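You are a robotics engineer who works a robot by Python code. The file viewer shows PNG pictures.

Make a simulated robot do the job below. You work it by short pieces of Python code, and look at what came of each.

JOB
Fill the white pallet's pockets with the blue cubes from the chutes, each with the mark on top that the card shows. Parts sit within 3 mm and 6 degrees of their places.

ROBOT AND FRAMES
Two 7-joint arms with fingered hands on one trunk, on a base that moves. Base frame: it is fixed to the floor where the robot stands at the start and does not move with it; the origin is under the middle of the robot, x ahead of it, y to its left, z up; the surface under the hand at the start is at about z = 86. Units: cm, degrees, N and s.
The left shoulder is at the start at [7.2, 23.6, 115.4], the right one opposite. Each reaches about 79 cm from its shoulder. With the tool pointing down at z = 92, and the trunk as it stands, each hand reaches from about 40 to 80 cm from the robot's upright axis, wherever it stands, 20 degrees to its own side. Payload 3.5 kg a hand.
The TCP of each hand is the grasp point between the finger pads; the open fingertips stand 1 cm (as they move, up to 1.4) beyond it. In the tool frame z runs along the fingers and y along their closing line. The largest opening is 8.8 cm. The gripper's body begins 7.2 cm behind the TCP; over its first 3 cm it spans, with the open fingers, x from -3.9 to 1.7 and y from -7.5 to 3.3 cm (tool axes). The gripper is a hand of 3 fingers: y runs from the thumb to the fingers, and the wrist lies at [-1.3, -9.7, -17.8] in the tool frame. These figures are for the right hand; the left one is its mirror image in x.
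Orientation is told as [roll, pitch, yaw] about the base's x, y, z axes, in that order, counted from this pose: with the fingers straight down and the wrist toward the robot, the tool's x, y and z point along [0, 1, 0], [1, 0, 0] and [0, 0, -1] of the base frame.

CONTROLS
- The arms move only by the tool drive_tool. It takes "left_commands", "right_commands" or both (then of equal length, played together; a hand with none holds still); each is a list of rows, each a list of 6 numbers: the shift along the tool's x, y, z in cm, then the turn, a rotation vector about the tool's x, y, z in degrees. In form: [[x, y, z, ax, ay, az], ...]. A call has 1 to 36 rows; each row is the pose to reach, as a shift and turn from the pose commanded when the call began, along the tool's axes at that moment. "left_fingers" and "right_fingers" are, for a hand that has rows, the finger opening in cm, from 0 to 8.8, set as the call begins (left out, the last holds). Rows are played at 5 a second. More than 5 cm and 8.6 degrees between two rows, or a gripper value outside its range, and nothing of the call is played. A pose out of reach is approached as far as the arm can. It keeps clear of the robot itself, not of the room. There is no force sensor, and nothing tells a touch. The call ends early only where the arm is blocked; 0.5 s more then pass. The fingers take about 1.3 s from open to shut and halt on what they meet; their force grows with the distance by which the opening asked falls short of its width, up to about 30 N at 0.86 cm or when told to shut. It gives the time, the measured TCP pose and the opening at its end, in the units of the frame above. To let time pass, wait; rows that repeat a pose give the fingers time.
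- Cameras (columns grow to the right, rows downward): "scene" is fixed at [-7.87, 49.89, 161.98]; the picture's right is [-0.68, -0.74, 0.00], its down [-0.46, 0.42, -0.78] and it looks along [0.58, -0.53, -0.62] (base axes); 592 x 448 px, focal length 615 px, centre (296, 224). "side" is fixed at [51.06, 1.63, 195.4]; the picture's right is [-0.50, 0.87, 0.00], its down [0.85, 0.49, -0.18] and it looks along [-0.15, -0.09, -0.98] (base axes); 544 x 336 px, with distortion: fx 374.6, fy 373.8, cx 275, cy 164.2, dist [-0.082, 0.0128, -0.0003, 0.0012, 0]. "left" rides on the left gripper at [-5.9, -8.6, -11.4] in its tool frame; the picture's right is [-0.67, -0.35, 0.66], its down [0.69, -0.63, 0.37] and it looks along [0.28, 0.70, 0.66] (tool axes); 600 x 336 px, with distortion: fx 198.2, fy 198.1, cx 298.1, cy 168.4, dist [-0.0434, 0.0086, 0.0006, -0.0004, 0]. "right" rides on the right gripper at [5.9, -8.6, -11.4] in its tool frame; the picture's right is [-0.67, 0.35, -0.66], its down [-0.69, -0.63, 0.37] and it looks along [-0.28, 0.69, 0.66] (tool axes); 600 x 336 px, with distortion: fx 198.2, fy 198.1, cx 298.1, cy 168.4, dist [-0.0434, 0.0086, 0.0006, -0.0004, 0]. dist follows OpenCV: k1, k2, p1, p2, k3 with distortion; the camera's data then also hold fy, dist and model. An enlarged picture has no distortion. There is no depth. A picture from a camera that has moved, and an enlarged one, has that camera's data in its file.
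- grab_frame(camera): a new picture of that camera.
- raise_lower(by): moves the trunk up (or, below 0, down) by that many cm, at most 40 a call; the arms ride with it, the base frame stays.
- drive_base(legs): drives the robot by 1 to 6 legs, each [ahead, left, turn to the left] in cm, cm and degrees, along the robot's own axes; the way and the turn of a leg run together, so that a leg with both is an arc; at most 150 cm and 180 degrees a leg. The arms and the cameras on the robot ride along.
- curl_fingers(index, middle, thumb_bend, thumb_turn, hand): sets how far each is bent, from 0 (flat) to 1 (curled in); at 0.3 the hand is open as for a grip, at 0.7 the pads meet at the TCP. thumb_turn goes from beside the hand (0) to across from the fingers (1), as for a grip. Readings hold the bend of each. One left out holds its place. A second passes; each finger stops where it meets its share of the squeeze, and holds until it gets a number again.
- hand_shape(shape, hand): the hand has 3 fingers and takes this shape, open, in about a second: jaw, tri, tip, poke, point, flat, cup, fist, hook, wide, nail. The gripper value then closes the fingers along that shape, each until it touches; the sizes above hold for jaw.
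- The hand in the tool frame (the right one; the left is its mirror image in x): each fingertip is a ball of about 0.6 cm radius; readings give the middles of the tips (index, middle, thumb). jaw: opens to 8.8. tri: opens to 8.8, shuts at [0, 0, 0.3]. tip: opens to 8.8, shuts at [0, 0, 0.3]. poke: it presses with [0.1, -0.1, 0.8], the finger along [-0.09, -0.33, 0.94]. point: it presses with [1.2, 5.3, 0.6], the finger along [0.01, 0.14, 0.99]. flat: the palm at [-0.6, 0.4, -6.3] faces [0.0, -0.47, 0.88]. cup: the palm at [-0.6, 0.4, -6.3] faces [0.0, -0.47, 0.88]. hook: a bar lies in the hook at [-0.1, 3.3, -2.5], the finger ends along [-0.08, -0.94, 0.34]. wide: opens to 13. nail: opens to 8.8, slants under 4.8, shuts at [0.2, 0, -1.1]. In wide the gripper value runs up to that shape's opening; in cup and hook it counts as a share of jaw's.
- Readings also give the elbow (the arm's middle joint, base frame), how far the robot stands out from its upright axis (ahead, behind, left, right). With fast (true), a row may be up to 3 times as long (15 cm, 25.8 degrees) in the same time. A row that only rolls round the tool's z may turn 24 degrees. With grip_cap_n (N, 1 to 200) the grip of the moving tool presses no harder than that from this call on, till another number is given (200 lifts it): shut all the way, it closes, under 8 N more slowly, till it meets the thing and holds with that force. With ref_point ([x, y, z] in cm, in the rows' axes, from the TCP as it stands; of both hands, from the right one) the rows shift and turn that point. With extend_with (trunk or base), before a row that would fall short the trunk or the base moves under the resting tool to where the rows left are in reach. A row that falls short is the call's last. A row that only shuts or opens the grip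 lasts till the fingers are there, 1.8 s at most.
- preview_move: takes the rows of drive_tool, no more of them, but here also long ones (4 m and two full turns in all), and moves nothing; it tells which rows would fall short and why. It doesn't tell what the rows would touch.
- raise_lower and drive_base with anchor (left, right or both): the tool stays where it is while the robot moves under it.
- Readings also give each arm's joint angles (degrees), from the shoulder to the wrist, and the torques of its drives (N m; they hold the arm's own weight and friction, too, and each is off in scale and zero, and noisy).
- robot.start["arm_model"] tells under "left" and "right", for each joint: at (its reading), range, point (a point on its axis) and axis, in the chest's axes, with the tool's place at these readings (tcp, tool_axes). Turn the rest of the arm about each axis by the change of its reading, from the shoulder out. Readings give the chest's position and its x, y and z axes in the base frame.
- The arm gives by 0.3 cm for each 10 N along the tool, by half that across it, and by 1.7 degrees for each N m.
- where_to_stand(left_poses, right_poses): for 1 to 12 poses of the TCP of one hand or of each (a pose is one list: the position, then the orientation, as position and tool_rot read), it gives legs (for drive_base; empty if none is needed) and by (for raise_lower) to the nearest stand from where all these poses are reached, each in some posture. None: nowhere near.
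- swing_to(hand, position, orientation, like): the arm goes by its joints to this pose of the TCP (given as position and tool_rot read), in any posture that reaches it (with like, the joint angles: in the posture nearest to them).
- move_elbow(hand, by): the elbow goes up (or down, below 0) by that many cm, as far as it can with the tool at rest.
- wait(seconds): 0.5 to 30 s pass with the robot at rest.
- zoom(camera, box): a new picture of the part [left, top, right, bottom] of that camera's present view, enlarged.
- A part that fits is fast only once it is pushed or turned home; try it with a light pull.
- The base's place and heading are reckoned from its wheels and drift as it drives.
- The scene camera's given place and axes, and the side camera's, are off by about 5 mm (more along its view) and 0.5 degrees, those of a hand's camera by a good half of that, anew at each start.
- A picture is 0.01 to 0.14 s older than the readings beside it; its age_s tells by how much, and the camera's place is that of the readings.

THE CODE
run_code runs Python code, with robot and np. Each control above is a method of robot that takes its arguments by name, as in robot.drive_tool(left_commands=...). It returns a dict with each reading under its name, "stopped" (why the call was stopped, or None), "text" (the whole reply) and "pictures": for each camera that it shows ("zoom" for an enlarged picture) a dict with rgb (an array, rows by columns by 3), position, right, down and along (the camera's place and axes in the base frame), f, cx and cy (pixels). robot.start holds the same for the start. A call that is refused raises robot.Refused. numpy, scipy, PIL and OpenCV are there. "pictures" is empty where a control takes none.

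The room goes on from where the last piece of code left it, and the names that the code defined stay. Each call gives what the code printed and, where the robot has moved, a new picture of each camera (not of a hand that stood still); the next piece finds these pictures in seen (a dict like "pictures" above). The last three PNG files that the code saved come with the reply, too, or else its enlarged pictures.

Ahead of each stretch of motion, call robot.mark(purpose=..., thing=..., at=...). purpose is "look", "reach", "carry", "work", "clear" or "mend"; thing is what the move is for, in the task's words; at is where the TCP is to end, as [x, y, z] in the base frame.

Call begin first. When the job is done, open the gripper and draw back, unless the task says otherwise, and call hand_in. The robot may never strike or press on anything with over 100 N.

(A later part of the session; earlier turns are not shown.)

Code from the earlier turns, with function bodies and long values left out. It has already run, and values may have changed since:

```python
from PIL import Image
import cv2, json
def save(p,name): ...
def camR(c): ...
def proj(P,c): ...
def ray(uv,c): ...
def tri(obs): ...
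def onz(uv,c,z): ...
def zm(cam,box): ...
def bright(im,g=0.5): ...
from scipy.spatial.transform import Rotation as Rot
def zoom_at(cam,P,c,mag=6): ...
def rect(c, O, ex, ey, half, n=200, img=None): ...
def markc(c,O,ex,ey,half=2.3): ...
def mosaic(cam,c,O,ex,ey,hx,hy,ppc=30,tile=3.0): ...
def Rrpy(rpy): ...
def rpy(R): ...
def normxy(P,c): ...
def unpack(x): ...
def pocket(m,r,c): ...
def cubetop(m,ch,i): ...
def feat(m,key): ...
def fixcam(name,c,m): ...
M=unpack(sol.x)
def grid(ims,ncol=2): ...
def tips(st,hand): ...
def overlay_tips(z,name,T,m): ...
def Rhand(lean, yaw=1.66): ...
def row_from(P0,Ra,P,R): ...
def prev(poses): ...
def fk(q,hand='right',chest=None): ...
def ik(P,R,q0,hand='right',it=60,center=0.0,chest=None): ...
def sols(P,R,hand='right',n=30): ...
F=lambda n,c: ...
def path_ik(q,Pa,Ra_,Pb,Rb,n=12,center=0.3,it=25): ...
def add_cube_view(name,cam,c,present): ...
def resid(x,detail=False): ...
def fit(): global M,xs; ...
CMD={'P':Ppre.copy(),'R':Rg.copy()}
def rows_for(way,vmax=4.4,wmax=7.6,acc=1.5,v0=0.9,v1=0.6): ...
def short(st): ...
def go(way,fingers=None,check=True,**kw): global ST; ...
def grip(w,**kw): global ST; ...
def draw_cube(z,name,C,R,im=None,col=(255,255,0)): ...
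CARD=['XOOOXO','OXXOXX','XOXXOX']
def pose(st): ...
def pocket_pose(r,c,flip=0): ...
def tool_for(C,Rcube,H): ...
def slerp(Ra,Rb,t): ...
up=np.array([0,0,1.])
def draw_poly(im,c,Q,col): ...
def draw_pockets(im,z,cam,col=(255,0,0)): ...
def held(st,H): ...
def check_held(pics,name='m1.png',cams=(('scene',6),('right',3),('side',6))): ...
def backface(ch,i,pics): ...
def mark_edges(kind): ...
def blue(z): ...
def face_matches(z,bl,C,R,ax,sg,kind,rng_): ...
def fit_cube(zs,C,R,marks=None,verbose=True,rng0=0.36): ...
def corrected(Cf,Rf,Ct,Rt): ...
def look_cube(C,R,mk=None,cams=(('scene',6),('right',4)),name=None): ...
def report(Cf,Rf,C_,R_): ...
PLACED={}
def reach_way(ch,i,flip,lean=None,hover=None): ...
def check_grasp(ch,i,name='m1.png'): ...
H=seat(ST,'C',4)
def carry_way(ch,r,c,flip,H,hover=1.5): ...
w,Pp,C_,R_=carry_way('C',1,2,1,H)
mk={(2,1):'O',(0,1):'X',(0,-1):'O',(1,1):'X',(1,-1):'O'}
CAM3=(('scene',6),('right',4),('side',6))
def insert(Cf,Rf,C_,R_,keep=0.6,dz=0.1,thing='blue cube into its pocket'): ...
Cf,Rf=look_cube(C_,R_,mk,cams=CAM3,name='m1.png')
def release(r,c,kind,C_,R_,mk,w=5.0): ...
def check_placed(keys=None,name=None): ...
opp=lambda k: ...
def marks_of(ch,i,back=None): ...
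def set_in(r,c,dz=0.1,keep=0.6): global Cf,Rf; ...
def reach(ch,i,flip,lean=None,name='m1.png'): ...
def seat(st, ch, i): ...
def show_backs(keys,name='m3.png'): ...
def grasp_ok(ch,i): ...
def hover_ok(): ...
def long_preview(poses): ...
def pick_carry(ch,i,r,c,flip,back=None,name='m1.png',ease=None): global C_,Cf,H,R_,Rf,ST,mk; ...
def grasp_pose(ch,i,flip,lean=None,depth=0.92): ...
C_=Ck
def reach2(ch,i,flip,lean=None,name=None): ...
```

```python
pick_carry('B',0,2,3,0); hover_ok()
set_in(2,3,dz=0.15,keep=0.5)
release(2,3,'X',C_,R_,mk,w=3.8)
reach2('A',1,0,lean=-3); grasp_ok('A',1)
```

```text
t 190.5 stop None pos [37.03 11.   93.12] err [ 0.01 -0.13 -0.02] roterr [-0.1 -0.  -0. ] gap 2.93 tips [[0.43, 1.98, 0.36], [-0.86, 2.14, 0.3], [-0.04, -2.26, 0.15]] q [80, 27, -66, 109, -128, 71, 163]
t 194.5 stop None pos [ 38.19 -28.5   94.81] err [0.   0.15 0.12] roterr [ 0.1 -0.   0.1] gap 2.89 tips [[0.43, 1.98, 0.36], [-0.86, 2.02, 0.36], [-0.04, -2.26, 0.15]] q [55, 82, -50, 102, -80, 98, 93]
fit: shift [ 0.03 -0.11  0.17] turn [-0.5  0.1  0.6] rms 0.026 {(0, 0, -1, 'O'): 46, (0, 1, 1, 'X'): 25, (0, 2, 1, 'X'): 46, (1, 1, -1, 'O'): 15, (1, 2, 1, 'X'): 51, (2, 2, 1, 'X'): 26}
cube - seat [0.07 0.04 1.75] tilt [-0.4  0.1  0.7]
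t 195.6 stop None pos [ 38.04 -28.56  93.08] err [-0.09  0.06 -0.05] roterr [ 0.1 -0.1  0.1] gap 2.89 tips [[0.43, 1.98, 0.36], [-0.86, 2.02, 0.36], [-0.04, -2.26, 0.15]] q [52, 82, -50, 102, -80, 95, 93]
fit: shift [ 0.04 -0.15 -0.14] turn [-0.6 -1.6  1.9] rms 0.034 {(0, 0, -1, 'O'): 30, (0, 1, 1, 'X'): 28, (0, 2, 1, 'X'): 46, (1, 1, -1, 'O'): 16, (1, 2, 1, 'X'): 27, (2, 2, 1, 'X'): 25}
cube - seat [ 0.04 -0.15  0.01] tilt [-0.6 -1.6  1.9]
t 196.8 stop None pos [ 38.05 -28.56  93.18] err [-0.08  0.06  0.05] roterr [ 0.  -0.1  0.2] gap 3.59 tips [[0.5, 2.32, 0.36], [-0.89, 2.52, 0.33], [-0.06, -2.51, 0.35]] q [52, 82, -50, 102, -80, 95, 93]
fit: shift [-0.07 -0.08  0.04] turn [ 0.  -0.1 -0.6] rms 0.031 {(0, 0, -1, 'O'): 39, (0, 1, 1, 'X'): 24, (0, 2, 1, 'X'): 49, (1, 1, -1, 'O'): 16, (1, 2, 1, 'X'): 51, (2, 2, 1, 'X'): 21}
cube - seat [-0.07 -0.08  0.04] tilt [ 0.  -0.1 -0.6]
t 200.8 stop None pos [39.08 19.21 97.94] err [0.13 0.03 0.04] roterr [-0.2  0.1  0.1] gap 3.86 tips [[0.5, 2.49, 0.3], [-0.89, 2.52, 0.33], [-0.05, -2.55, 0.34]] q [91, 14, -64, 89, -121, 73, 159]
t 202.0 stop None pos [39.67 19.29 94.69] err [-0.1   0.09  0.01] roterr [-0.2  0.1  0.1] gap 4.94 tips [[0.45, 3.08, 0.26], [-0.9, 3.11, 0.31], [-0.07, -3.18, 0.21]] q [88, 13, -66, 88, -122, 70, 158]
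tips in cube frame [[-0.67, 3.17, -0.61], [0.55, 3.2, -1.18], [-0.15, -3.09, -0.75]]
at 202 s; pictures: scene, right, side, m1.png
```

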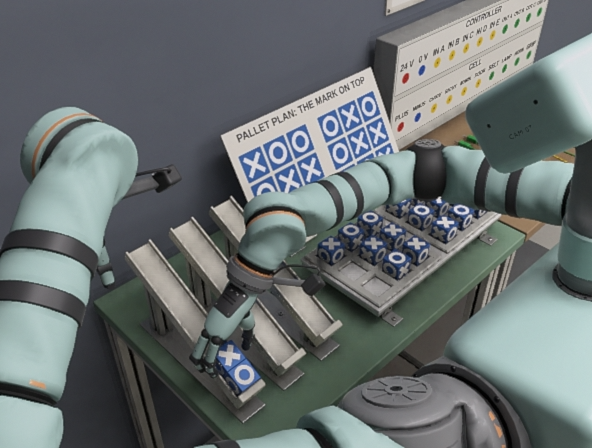

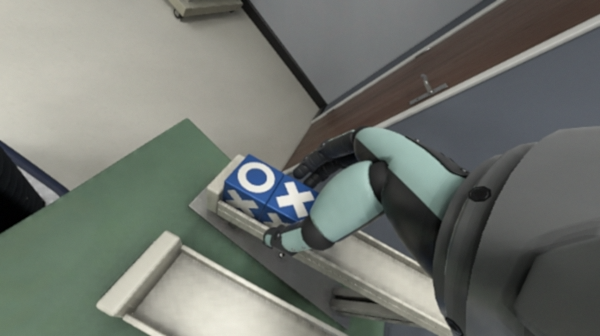

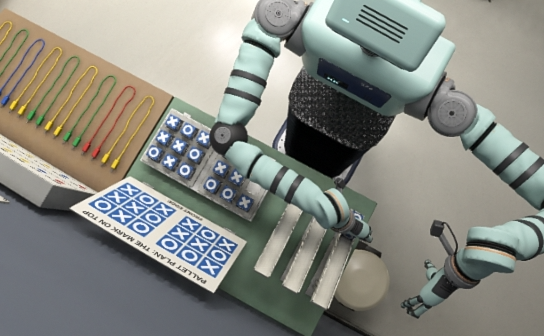

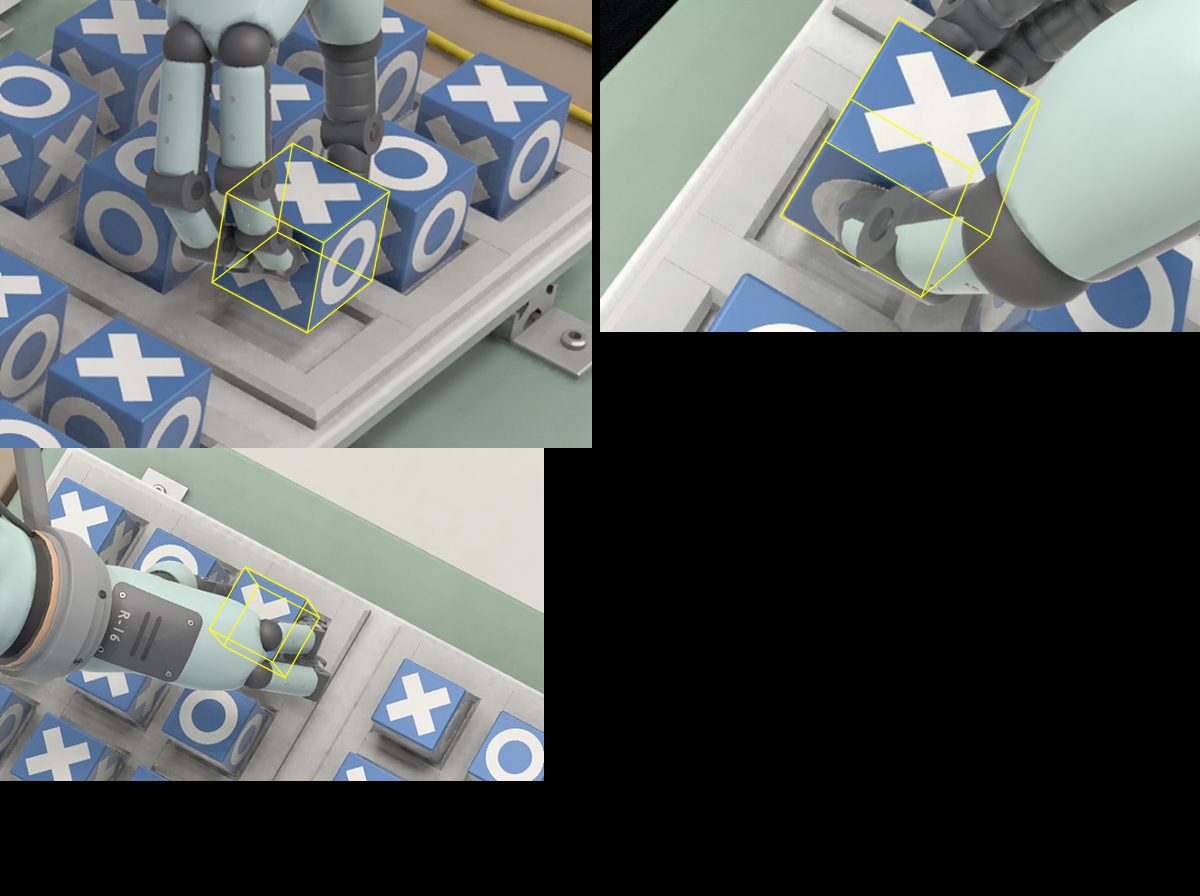

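```python
pick_carry('A',1,2,0,0); hover_ok()
set_in(2,0,dz=0.15,keep=0.5)
release(2,0,'X',C_,R_,mk,w=3.8)
reach2('A',0,0,lean=-1); grasp_ok('A',0)
```

```text
t 203.3 stop None pos [39.68 19.27 94.7 ] err [-0.09  0.07  0.02] roterr [-0.2  0.1  0.1] gap 3.0 tips [[0.49, 2.02, 0.28], [-0.93, 2.01, 0.24], [-0.02, -2.19, 0.28]] q [88, 13, -66, 88, -122, 70, 158]
t 206.8 stop None pos [37.5  -9.87 94.73] err [-0.03 -0.2  -0.11] roterr [-0.2  0.1 -0. ] gap 2.81 tips [[0.38, 1.98, 0.32], [-0.98, 2.01, 0.46], [0.02, -2.18, 0.19]] q [66, 58, -54, 110, -90, 85, 129]
fit: shift [ 0.03 -0.04 -0.01] turn [-0.8  0.7 -0.4] rms 0.027 {(0, 0, -1, 'X'): 56, (0, 1, 1, 'O'): 25, (0, 2, 1, 'X'): 49, (1, 1, -1, 'X'): 13, (1, 2, 1, 'X'): 46, (2, 2, 1, 'X'): 28}
cube - seat [ 0.04 -0.24  1.35] tilt [-1.   0.8 -0.4]
t 207.7 stop None pos [37.46 -9.66 93.51] err [-0.02 -0.11 -0.06] roterr [-0.1  0.1  0.1] gap 2.81 tips [[0.38, 1.98, 0.32], [-0.98, 2.01, 0.46], [-0.1, -2.34, 0.18]] q [64, 57, -54, 110, -91, 83, 128]
fit: shift [-0.    0.02 -0.01] turn [-0.6 -0.7 -0. ] rms 0.027 {(0, 0, -1, 'X'): 49, (0, 1, 1, 'O'): 24, (0, 2, 1, 'X'): 49, (1, 1, -1, 'X'): 17, (1, 2, 1, 'X'): 50, (2, 2, 1, 'X'): 26}
cube - seat [-0.    0.02  0.14] tilt [-0.6 -0.7 -0. ]
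t 209.1 stop None pos [37.44 -9.7  93.53] err [-0.04 -0.15 -0.04] roterr [-0.1  0.   0.1] gap 3.77 tips [[0.54, 2.42, 0.25], [-1.08, 2.62, 0.41], [-0.05, -2.6, 0.21]] q [64, 57, -54, 110, -91, 84, 128]
fit: shift [-0.02  0.   -0.04] turn [-0.3  0.   0.7] rms 0.026 {(0, 0, -1, 'X'): 48, (0, 1, 1, 'O'): 22, (0, 2, 1, 'X'): 52, (1, 1, -1, 'X'): 21, (1, 2, 1, 'X'): 52, (2, 2, 1, 'X'): 25}
cube - seat [-0.02  0.   -0.04] tilt [-0.3  0.   0.7]
t 212.0 stop None pos [35.85 19.11 96.47] err [-0.12  0.02  0.03] roterr [-0.   0.2  0.1] gap 3.8 tips [[0.54, 2.42, 0.25], [-1.02, 2.57, 0.34], [-0.05, -2.6, 0.21]] q [89, 14, -66, 95, -123, 72, 165]
t 213.6 stop None pos [36.67 19.3  93.12] err [-0.06  0.19 -0.07] roterr [0.1 0.2 0.1] gap 4.82 tips [[0.57, 2.99, 0.33], [-1.01, 3.06, 0.34], [0.01, -3.23, 0.2]] q [86, 13, -68, 92, -124, 69, 163]
tips in cube frame [[-0.79, 3.17, -0.68], [0.64, 3.24, -1.36], [-0.22, -3.05, -0.81]]
at 214 s; pictures: scene, right, side, m1.png
```

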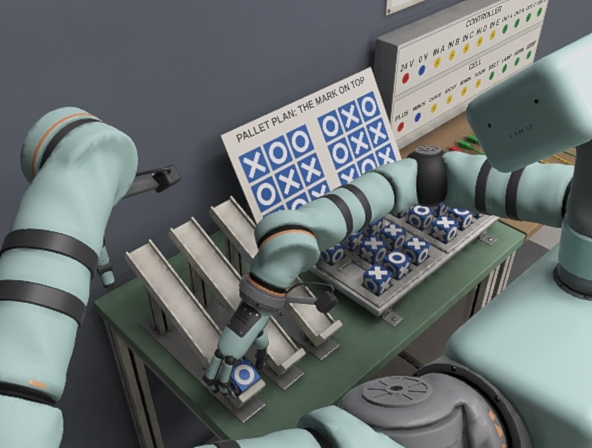

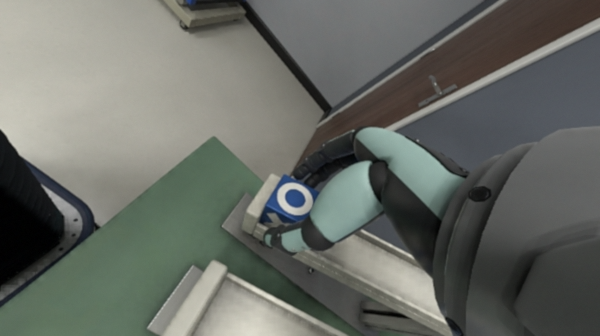

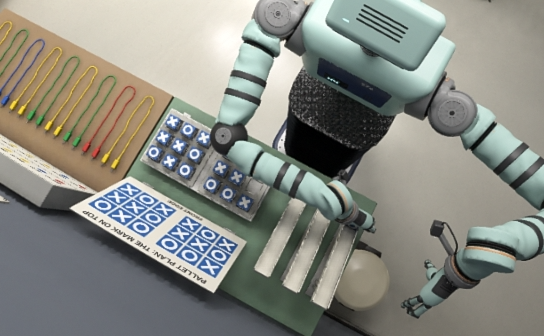

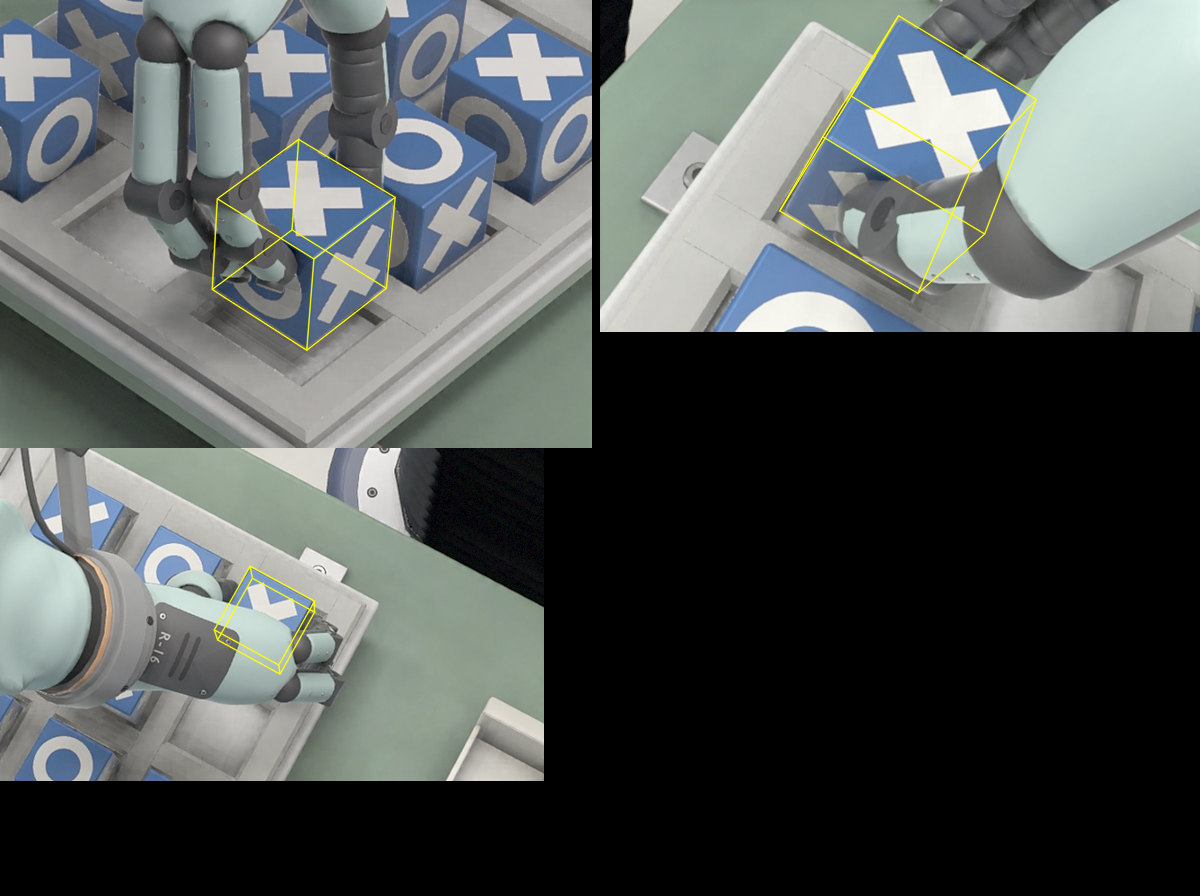

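```python
pick_carry('A',0,1,0,0); hover_ok()
set_in(1,0,dz=0.15,keep=0.5)
release(1,0,'O',C_,R_,mk,w=3.8)
Pe=np.array([40.0,-11.0,111.0])
robot.mark(purpose='clear',thing='the filled pallet',at=Pe.tolist())
go([(CMD['P']+up*4.0,CMD['R'])],v1=1.6)
go([(Pe,Rhand(8,1.6))],fingers=8.8,v0=1.6)
print(len(PLACED))
```

```text
t 214.9 stop None pos [36.89 19.25 93.11] err [ 0.16  0.14 -0.08] roterr [-0.   0.2  0.1] gap 2.99 tips [[0.51, 2.02, 0.31], [-1.0, 2.08, 0.24], [-0.02, -2.18, 0.17]] q [86, 13, -68, 92, -124, 69, 163]
t 218.0 stop None pos [43.09 -9.45 94.64] err [0.17 0.01 0.  ] roterr [ 0. -0. -0.] gap 2.8 tips [[0.51, 2.05, 0.35], [-1.04, 2.02, 0.34], [0.04, -2.23, 0.29]] q [71, 52, -58, 94, -88, 90, 119]
fit: shift [-0.03  0.25 -0.01] turn [-0.6 -0.   0.3] rms 0.029 {(0, 0, -1, 'X'): 48, (0, 1, 1, 'O'): 25, (0, 2, 1, 'O'): 56, (1, 1, -1, 'X'): 15, (1, 2, 1, 'O'): 50, (2, 2, 1, 'O'): 47}
cube - seat [0.18 0.26 1.46] tilt [-0.6 -0.1  0.3]
t 219.0 stop None pos [42.95 -9.61 93.43] err [0.1  0.12 0.12] roterr [-0.5 -0.1  0.2] gap 2.8 tips [[0.51, 2.05, 0.35], [-0.89, 2.02, 0.33], [-0.01, -2.21, 0.16]] q [70, 52, -59, 93, -88, 90, 118]
fit: shift [ 0.14 -0.13  0.26] turn [-0.7 -0.4  0.4] rms 0.025 {(0, 0, -1, 'X'): 42, (0, 1, 1, 'O'): 21, (0, 2, 1, 'O'): 56, (1, 1, -1, 'X'): 8, (1, 2, 1, 'O'): 24, (2, 2, 1, 'O'): 48}
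cube - seat [ 0.14 -0.13  0.41] tilt [-0.7 -0.4  0.4]
Traceback (most recent call last):
  File "code56", line 3, in <module>
    set_in(1,0,dz=0.15,keep=0.5)
    ~~~~~~^^^^^^^^^^^^^^^^^^^^^^
  File "code33", line 7, in set_in
    assert np.hypot(d[0],d[1])<0.3 and d[2]<0.33 and tilt<5,'not seated'
           ^^^^^^^^^^^^^^^^^^^^^^^^^^^^^^^^^^^^^^^^^^^^^^^^
AssertionError: not seated
at 219 s; pictures: scene, right, side, m1.png
```

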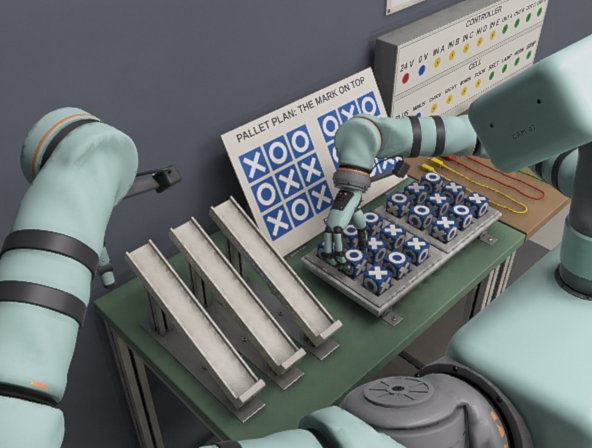

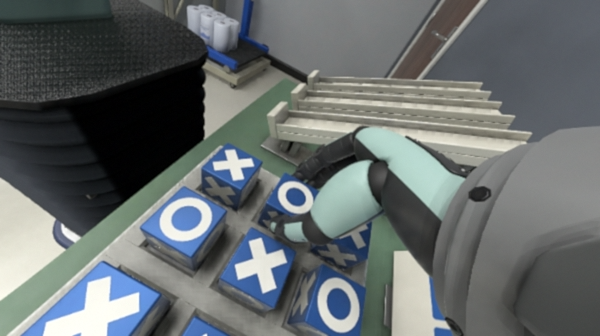

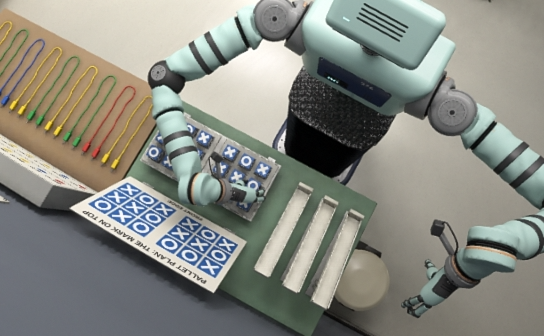

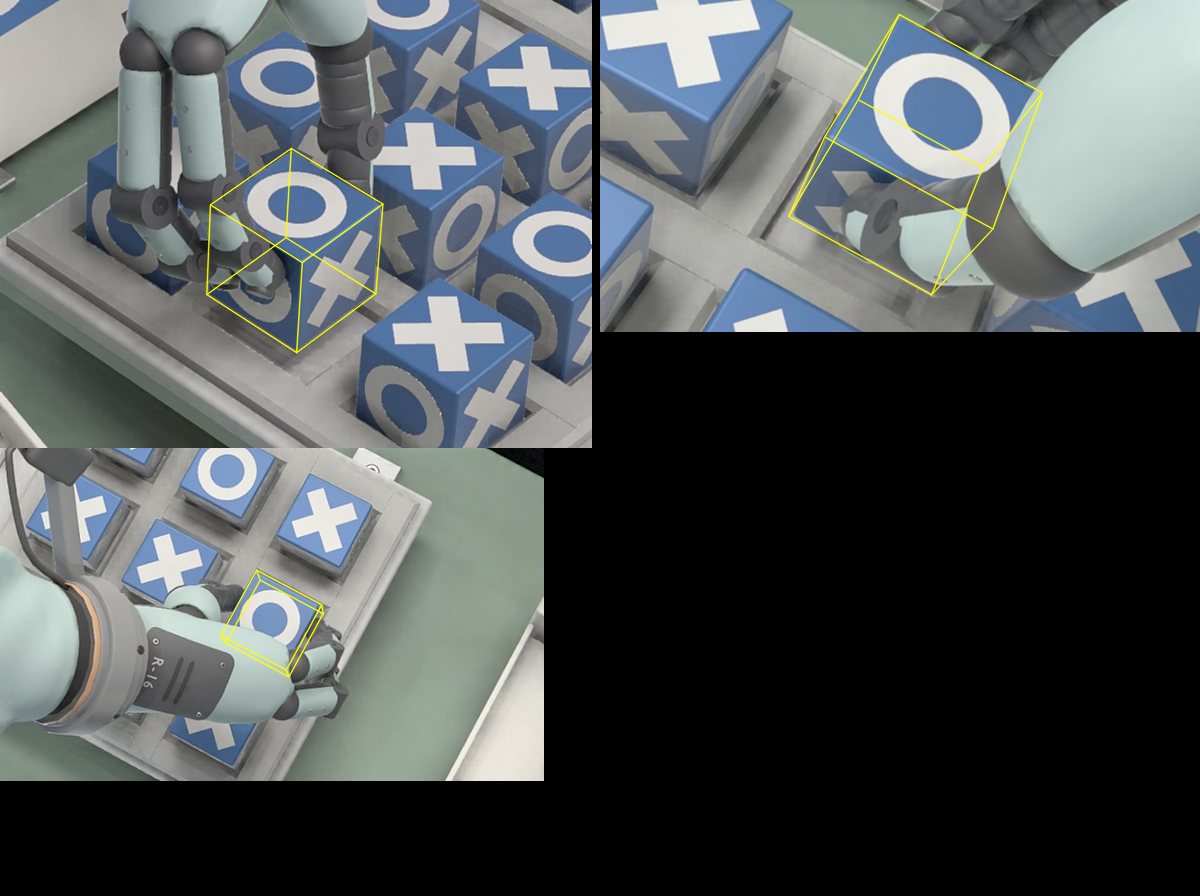

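```python
C,R=held(ST,H); print('from the hand',(C-C_).round(2))
Cf,Rf=look_cube(Cf,Rf,mk,cams=CAM3,name='m1.png'); report(Cf,Rf,C_,R_)
Cq,Rq=look_cube(Cf,Rf,mk,cams=(('scene',6),('side',6))); report(Cq,Rq,C_,R_)
check_placed([(1,1),(0,0),(2,0)])
```

```text
from the hand [ 0.07 -0.15  0.26]
fit: shift [-0. -0. -0.] turn [-0.1  0.1 -0.1] rms 0.025 {(0, 0, -1, 'X'): 42, (0, 1, 1, 'O'): 22, (0, 2, 1, 'O'): 56, (1, 1, -1, 'X'): 7, (1, 2, 1, 'O'): 24, (2, 2, 1, 'O'): 48}
cube - seat [ 0.14 -0.13  0.41] tilt [-0.8 -0.3  0.3]
fit: shift [ 0.01 -0.   -0.01] turn [ 0.1 -0.1  0.2] rms 0.018 {(0, 0, -1, 'X'): 39, (0, 1, 1, 'O'): 23, (0, 2, 1, 'O'): 56, (1, 2, 1, 'O'): 48}
cube - seat [ 0.15 -0.13  0.4 ] tilt [-0.7 -0.5  0.5]
(1, 1) fit: shift [ 0.1  -0.07 -0.02] turn [0.2 0.2 0.1] rms 0.024 {(0, 0, -1, 'O'): 26, (0, 1, 1, 'X'): 27, (0, 2, 1, 'X'): 46, (1, 2, 1, 'X'): 46}
(0, 0) fit: shift [-0.02  0.12 -0.01] turn [0.1 1.1 0.4] rms 0.023 {(0, 1, 1, 'O'): 32, (0, 2, 1, 'X'): 10, (1, 2, 1, 'X'): 27}
(2, 0) fit: shift [-0.04  0.04 -0.01] turn [0.2 0.2 0.9] rms 0.024 {(0, 0, -1, 'X'): 45, (0, 1, 1, 'O'): 54, (0, 2, 1, 'X'): 56, (1, 2, 1, 'X'): 56}
at 219 s; pictures: m1.png
```

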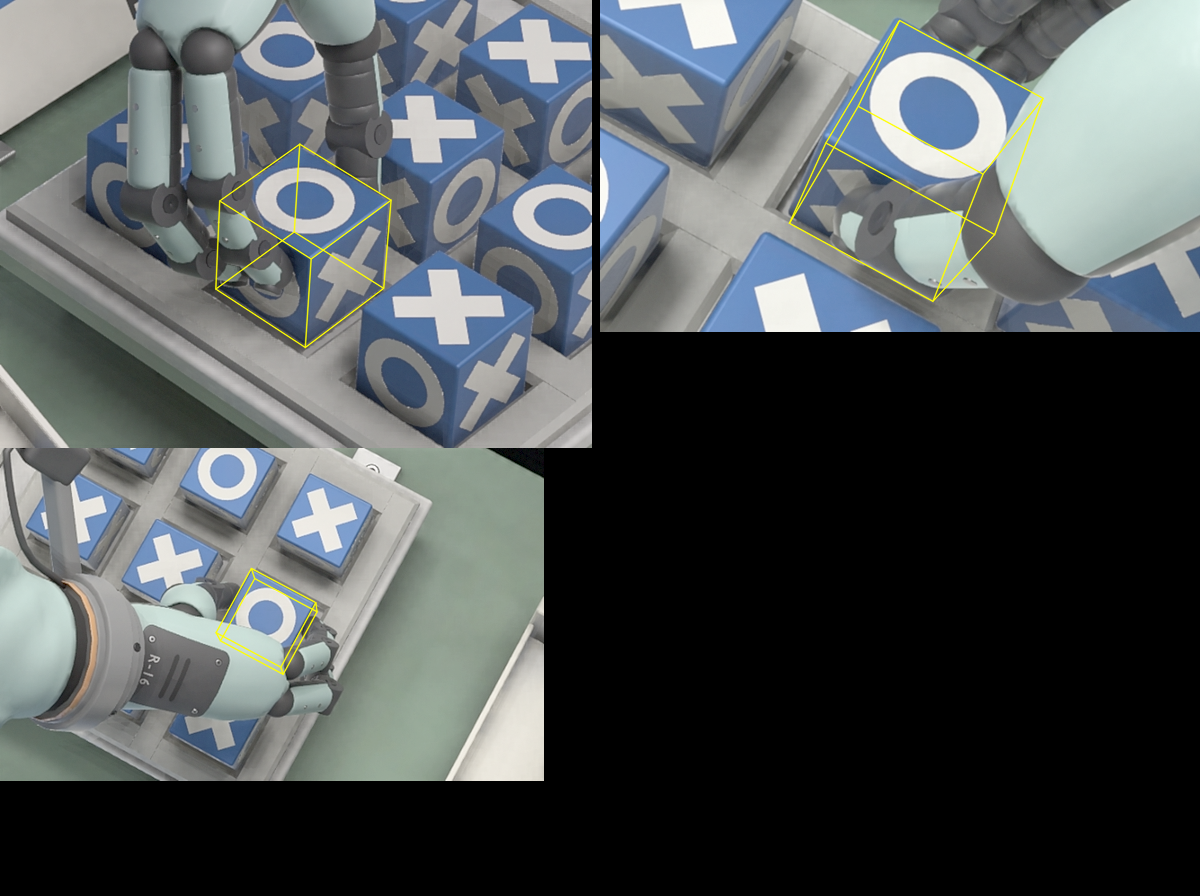

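```python
Pp=CMD['P']+[-0.13,0.12,-0.22]
robot.mark(purpose='carry',thing='blue cube, O on top, into pocket row 2 from the back, column 1',at=Pp.round(1).tolist())
go([(CMD['P']+[-0.13,0.12,-0.03],CMD['R']),(Pp,CMD['R'])],v0=0.15,v1=0.15,vmax=0.2)
Cf,Rf=look_cube(C_+up*0.1,R_,mk,cams=CAM3); report(Cf,Rf,C_,R_)
assert (Cf-C_)[2]<0.27
release(1,0,'O',C_,R_,mk,w=3.8)
Pe=np.array([40.0,-11.0,111.0])
robot.mark(purpose='clear',thing='the filled pallet',at=Pe.tolist())
go([(CMD['P']+up*4.0,CMD['R'])],v1=1.6)
go([(Pe,Rhand(8,1.6))],fingers=8.8,v0=1.6)
print(len(PLACED))
```

```text
t 219.9 stop None pos [42.65 -9.63 93.27] err [-0.07 -0.02  0.18] roterr [-0.1  0.1  0.1] gap 2.81 tips [[0.51, 2.05, 0.35], [-0.89, 2.02, 0.33], [-0.11, -2.2, 0.24]] q [70, 52, -58, 94, -88, 89, 118]
fit: shift [ 0.02 -0.08 -0.11] turn [0.1 0.1 1.5] rms 0.033 {(0, 0, -1, 'X'): 33, (0, 1, 1, 'O'): 23, (0, 2, 1, 'O'): 54, (1, 1, -1, 'X'): 9, (1, 2, 1, 'O'): 46, (2, 2, 1, 'O'): 45}
cube - seat [ 0.02 -0.08 -0.01] tilt [0.1 0.1 1.5]
t 221.2 stop None pos [42.65 -9.58 93.31] err [-0.07  0.03  0.22] roterr [-0.2  0.   0.3] gap 3.66 tips [[0.54, 2.49, 0.43], [-0.91, 2.46, 0.27], [-0.14, -2.56, 0.23]] q [70, 52, -58, 94, -88, 89, 118]
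fit: shift [ 0.03 -0.06 -0.  ] turn [-0.   0.2  2.1] rms 0.022 {(0, 0, -1, 'X'): 37, (0, 1, 1, 'O'): 22, (0, 2, 1, 'O'): 60, (1, 1, -1, 'X'): 18, (1, 2, 1, 'O'): 54, (2, 2, 1, 'O'): 44}
cube - seat [ 0.03 -0.06 -0.  ] tilt [-0.   0.2  2.1]
t 222.4 stop None pos [42.73 -9.57 97.03] err [ 0.01  0.04 -0.06] roterr [-0.1  0.   0.2] gap 3.83 tips [[0.54, 2.49, 0.43], [-0.91, 2.46, 0.27], [-0.08, -2.6, 0.2]] q [73, 54, -57, 95, -86, 92, 120]
t 224.3 stop None pos [ 39.86 -11.01 110.89] err [-0.14 -0.01 -0.11] roterr [-0.1 -0.  -0.1] gap 8.23 tips [[0.49, 4.61, 0.37], [-0.86, 5.01, 0.35], [0.02, -5.0, 0.11]] q [84, 66, -46, 110, -85, 94, 130]
18
at 224 s; pictures: scene, right, side, 699_zoom.png, 700_zoom.png, 701_zoom.png
```

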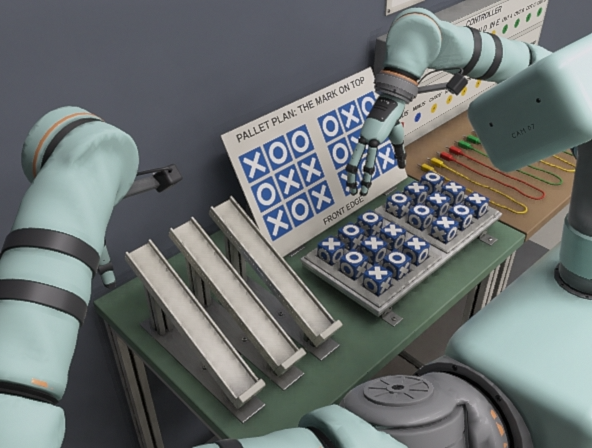

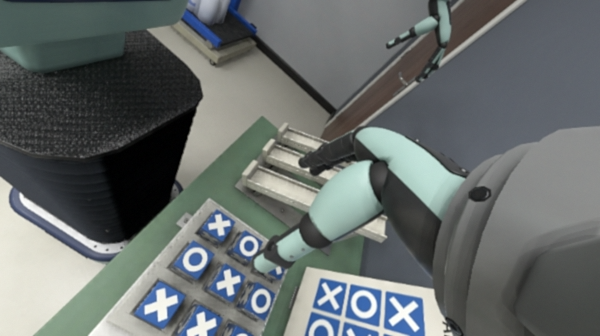

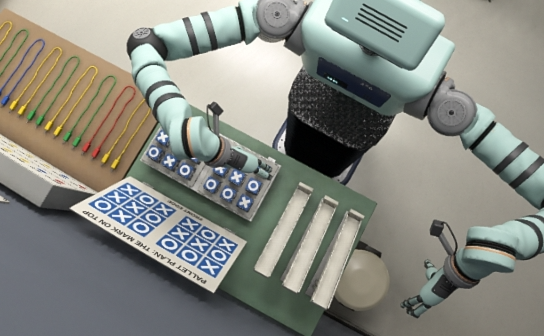

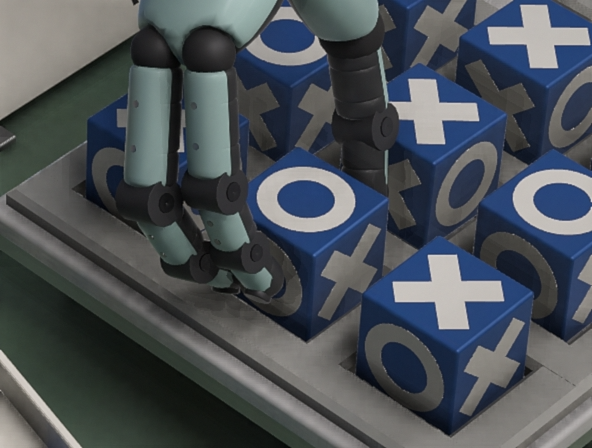

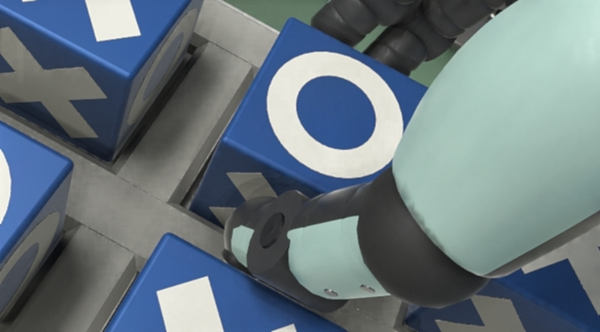

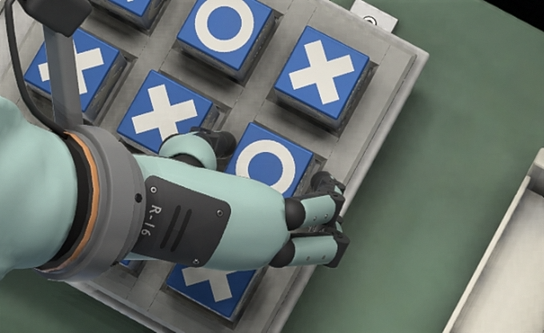

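```python
for r in range(3):
    for c in range(6):
        C_,R_=pocket_pose(r,c)
        zs=[zoom_at(cam,C_,seen[cam],m) for cam,m in(('scene',6),('side',6),('right',4))]
        zs=[F(cam,z) for cam,z in zip(('scene','side','right'),zs) if z is not None]
        Cq,Rq=fit_cube(zs,C_,R_,verbose=False,rng0=0.3)
        top=max('OX',key=lambda k:len(face_matches(zs[0],blue(zs[0]),Cq,Rq,2,1,k,0.08)))
        print((r,c),CARD[r][c],top,'off mm',(10*(Cq-C_)).round(1),round(10*np.linalg.norm(Cq-C_),1),'deg',round(np.linalg.norm(Rot.from_matrix(Rq@R_.T).as_rotvec(degrees=True)),1))
Pp_,ex,ey=pocket(M,1,2); O=np.r_[M['pal'][:2],M['pal'][2]-0.57+3.4]
z=F('scene',zm('scene',[290,160,510,325])); a=rect(z,O,-ey,-ex,(19.5,10.5),(780,420))[0]
zc=F('side',zm('side',[60,170,260,300]))
Image.fromarray(grid([a,np.rot90(zc['rgb'],2)],2)).save('m1.png')
Image.fromarray(z['rgb']).save('m2.png')
```

```text
(0, 0) X X off mm [-0.3  1.2 -0. ] 1.2 deg 0.1
(0, 1) O O off mm [ 0.9  0.2 -0.2] 1.0 deg 1.1
(0, 2) O O off mm [ 0.8 -0.7 -0.3] 1.1 deg 1.4
(0, 3) O O off mm [ 1.  -1.2 -0.4] 1.6 deg 0.8
(0, 4) X X off mm [ 0.1 -1.  -0.4] 1.1 deg 0.7
(0, 5) O O off mm [-1.  -1.5 -0.4] 1.8 deg 0.6
(1, 0) O O off mm [ 0.4 -0.6 -0.1] 0.8 deg 2.2
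(1, 1) X X off mm [ 1.3 -1.4 -0.3] 2.0 deg 0.3
(1, 2) X X off mm [ 0.5 -1.2 -0.5] 1.4 deg 0.8
(1, 3) O O off mm [ 0.8 -1.2 -0.7] 1.6 deg 0.7
(1, 4) X X off mm [ 2.1 -2.9 -1.7] 3.9 deg 0.9
(1, 5) X X off mm [ 1.2 -1.4 -0.4] 1.9 deg 0.5
(2, 0) X X off mm [-0.1  0.1 -0.5] 0.5 deg 1.0
(2, 1) O O off mm [ 1.2  0.9 -0.3] 1.5 deg 0.9
(2, 2) X X off mm [ 0.4 -0.  -0.4] 0.6 deg 1.0
(2, 3) X X off mm [-0.4 -0.7  0.3] 0.9 deg 0.1
(2, 4) O O off mm [ 0.3 -0.3  0.6] 0.7 deg 0.2
(2, 5) X X off mm [-0.2 -0.1  0.7] 0.7 deg 0.2
at 224 s; pictures: m1.png, m2.png
```

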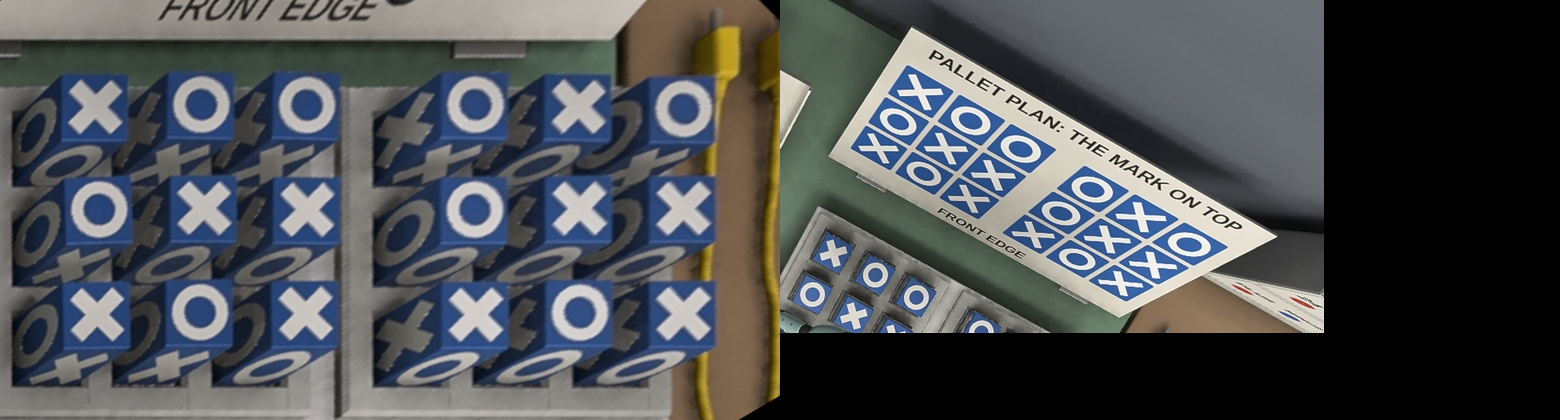

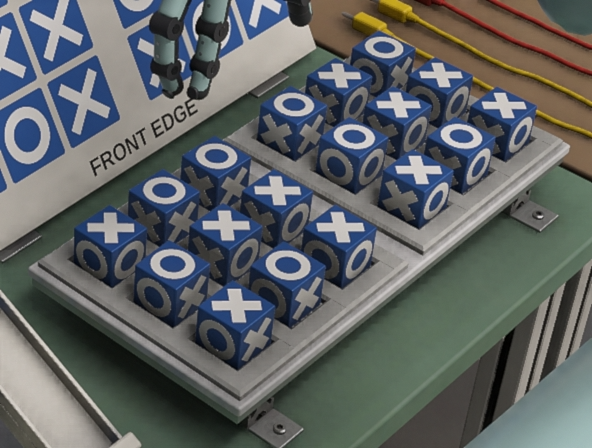

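```python
for r,c in ((1,4),(2,4),(2,5),(1,3)):
    C_,R_=pocket_pose(r,c); z=F('scene',zoom_at('scene',C_,seen['scene'],6))
    Cq,Rq=fit_cube([z],C_,R_,verbose=False,rng0=0.3)
    v=Cq-z['position']; Cz=z['position']+v*(C_[2]-0.03-z['position'][2])/v[2]
    print((r,c),'off mm with the cube on the floor',(10*(Cz-C_)).round(1))
C_,R_=pocket_pose(1,4); z=zoom_at('scene',C_,seen['scene'],6)
Image.fromarray(cv2.resize(draw_cube(z,'scene',C_,R_),None,fx=1.6,fy=1.6,interpolation=cv2.INTER_CUBIC)).save('m1.png')
```

```text
(1, 4) off mm with the cube on the floor [ 1.1 -1.2 -0.3]
(2, 4) off mm with the cube on the floor [ 0.9 -1.3 -0.3]
(2, 5) off mm with the cube on the floor [ 0.4 -1.3 -0.3]
(1, 3) off mm with the cube on the floor [ 0.5 -0.8 -0.3]
at 224 s; pictures: m1.png
```

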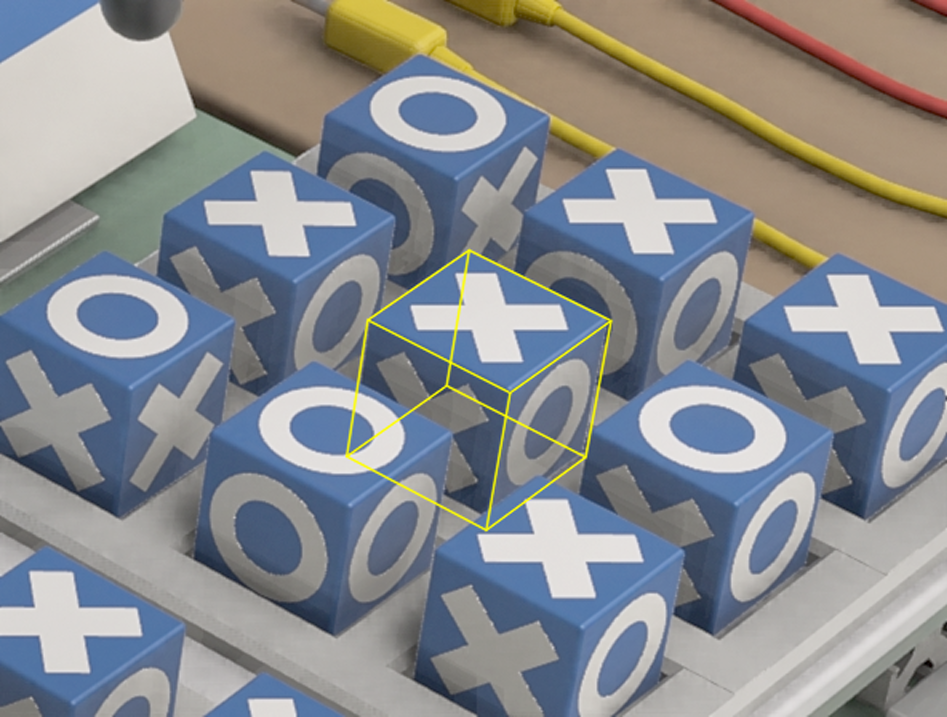

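Request:
hand_in()

```text
Handed in.
```

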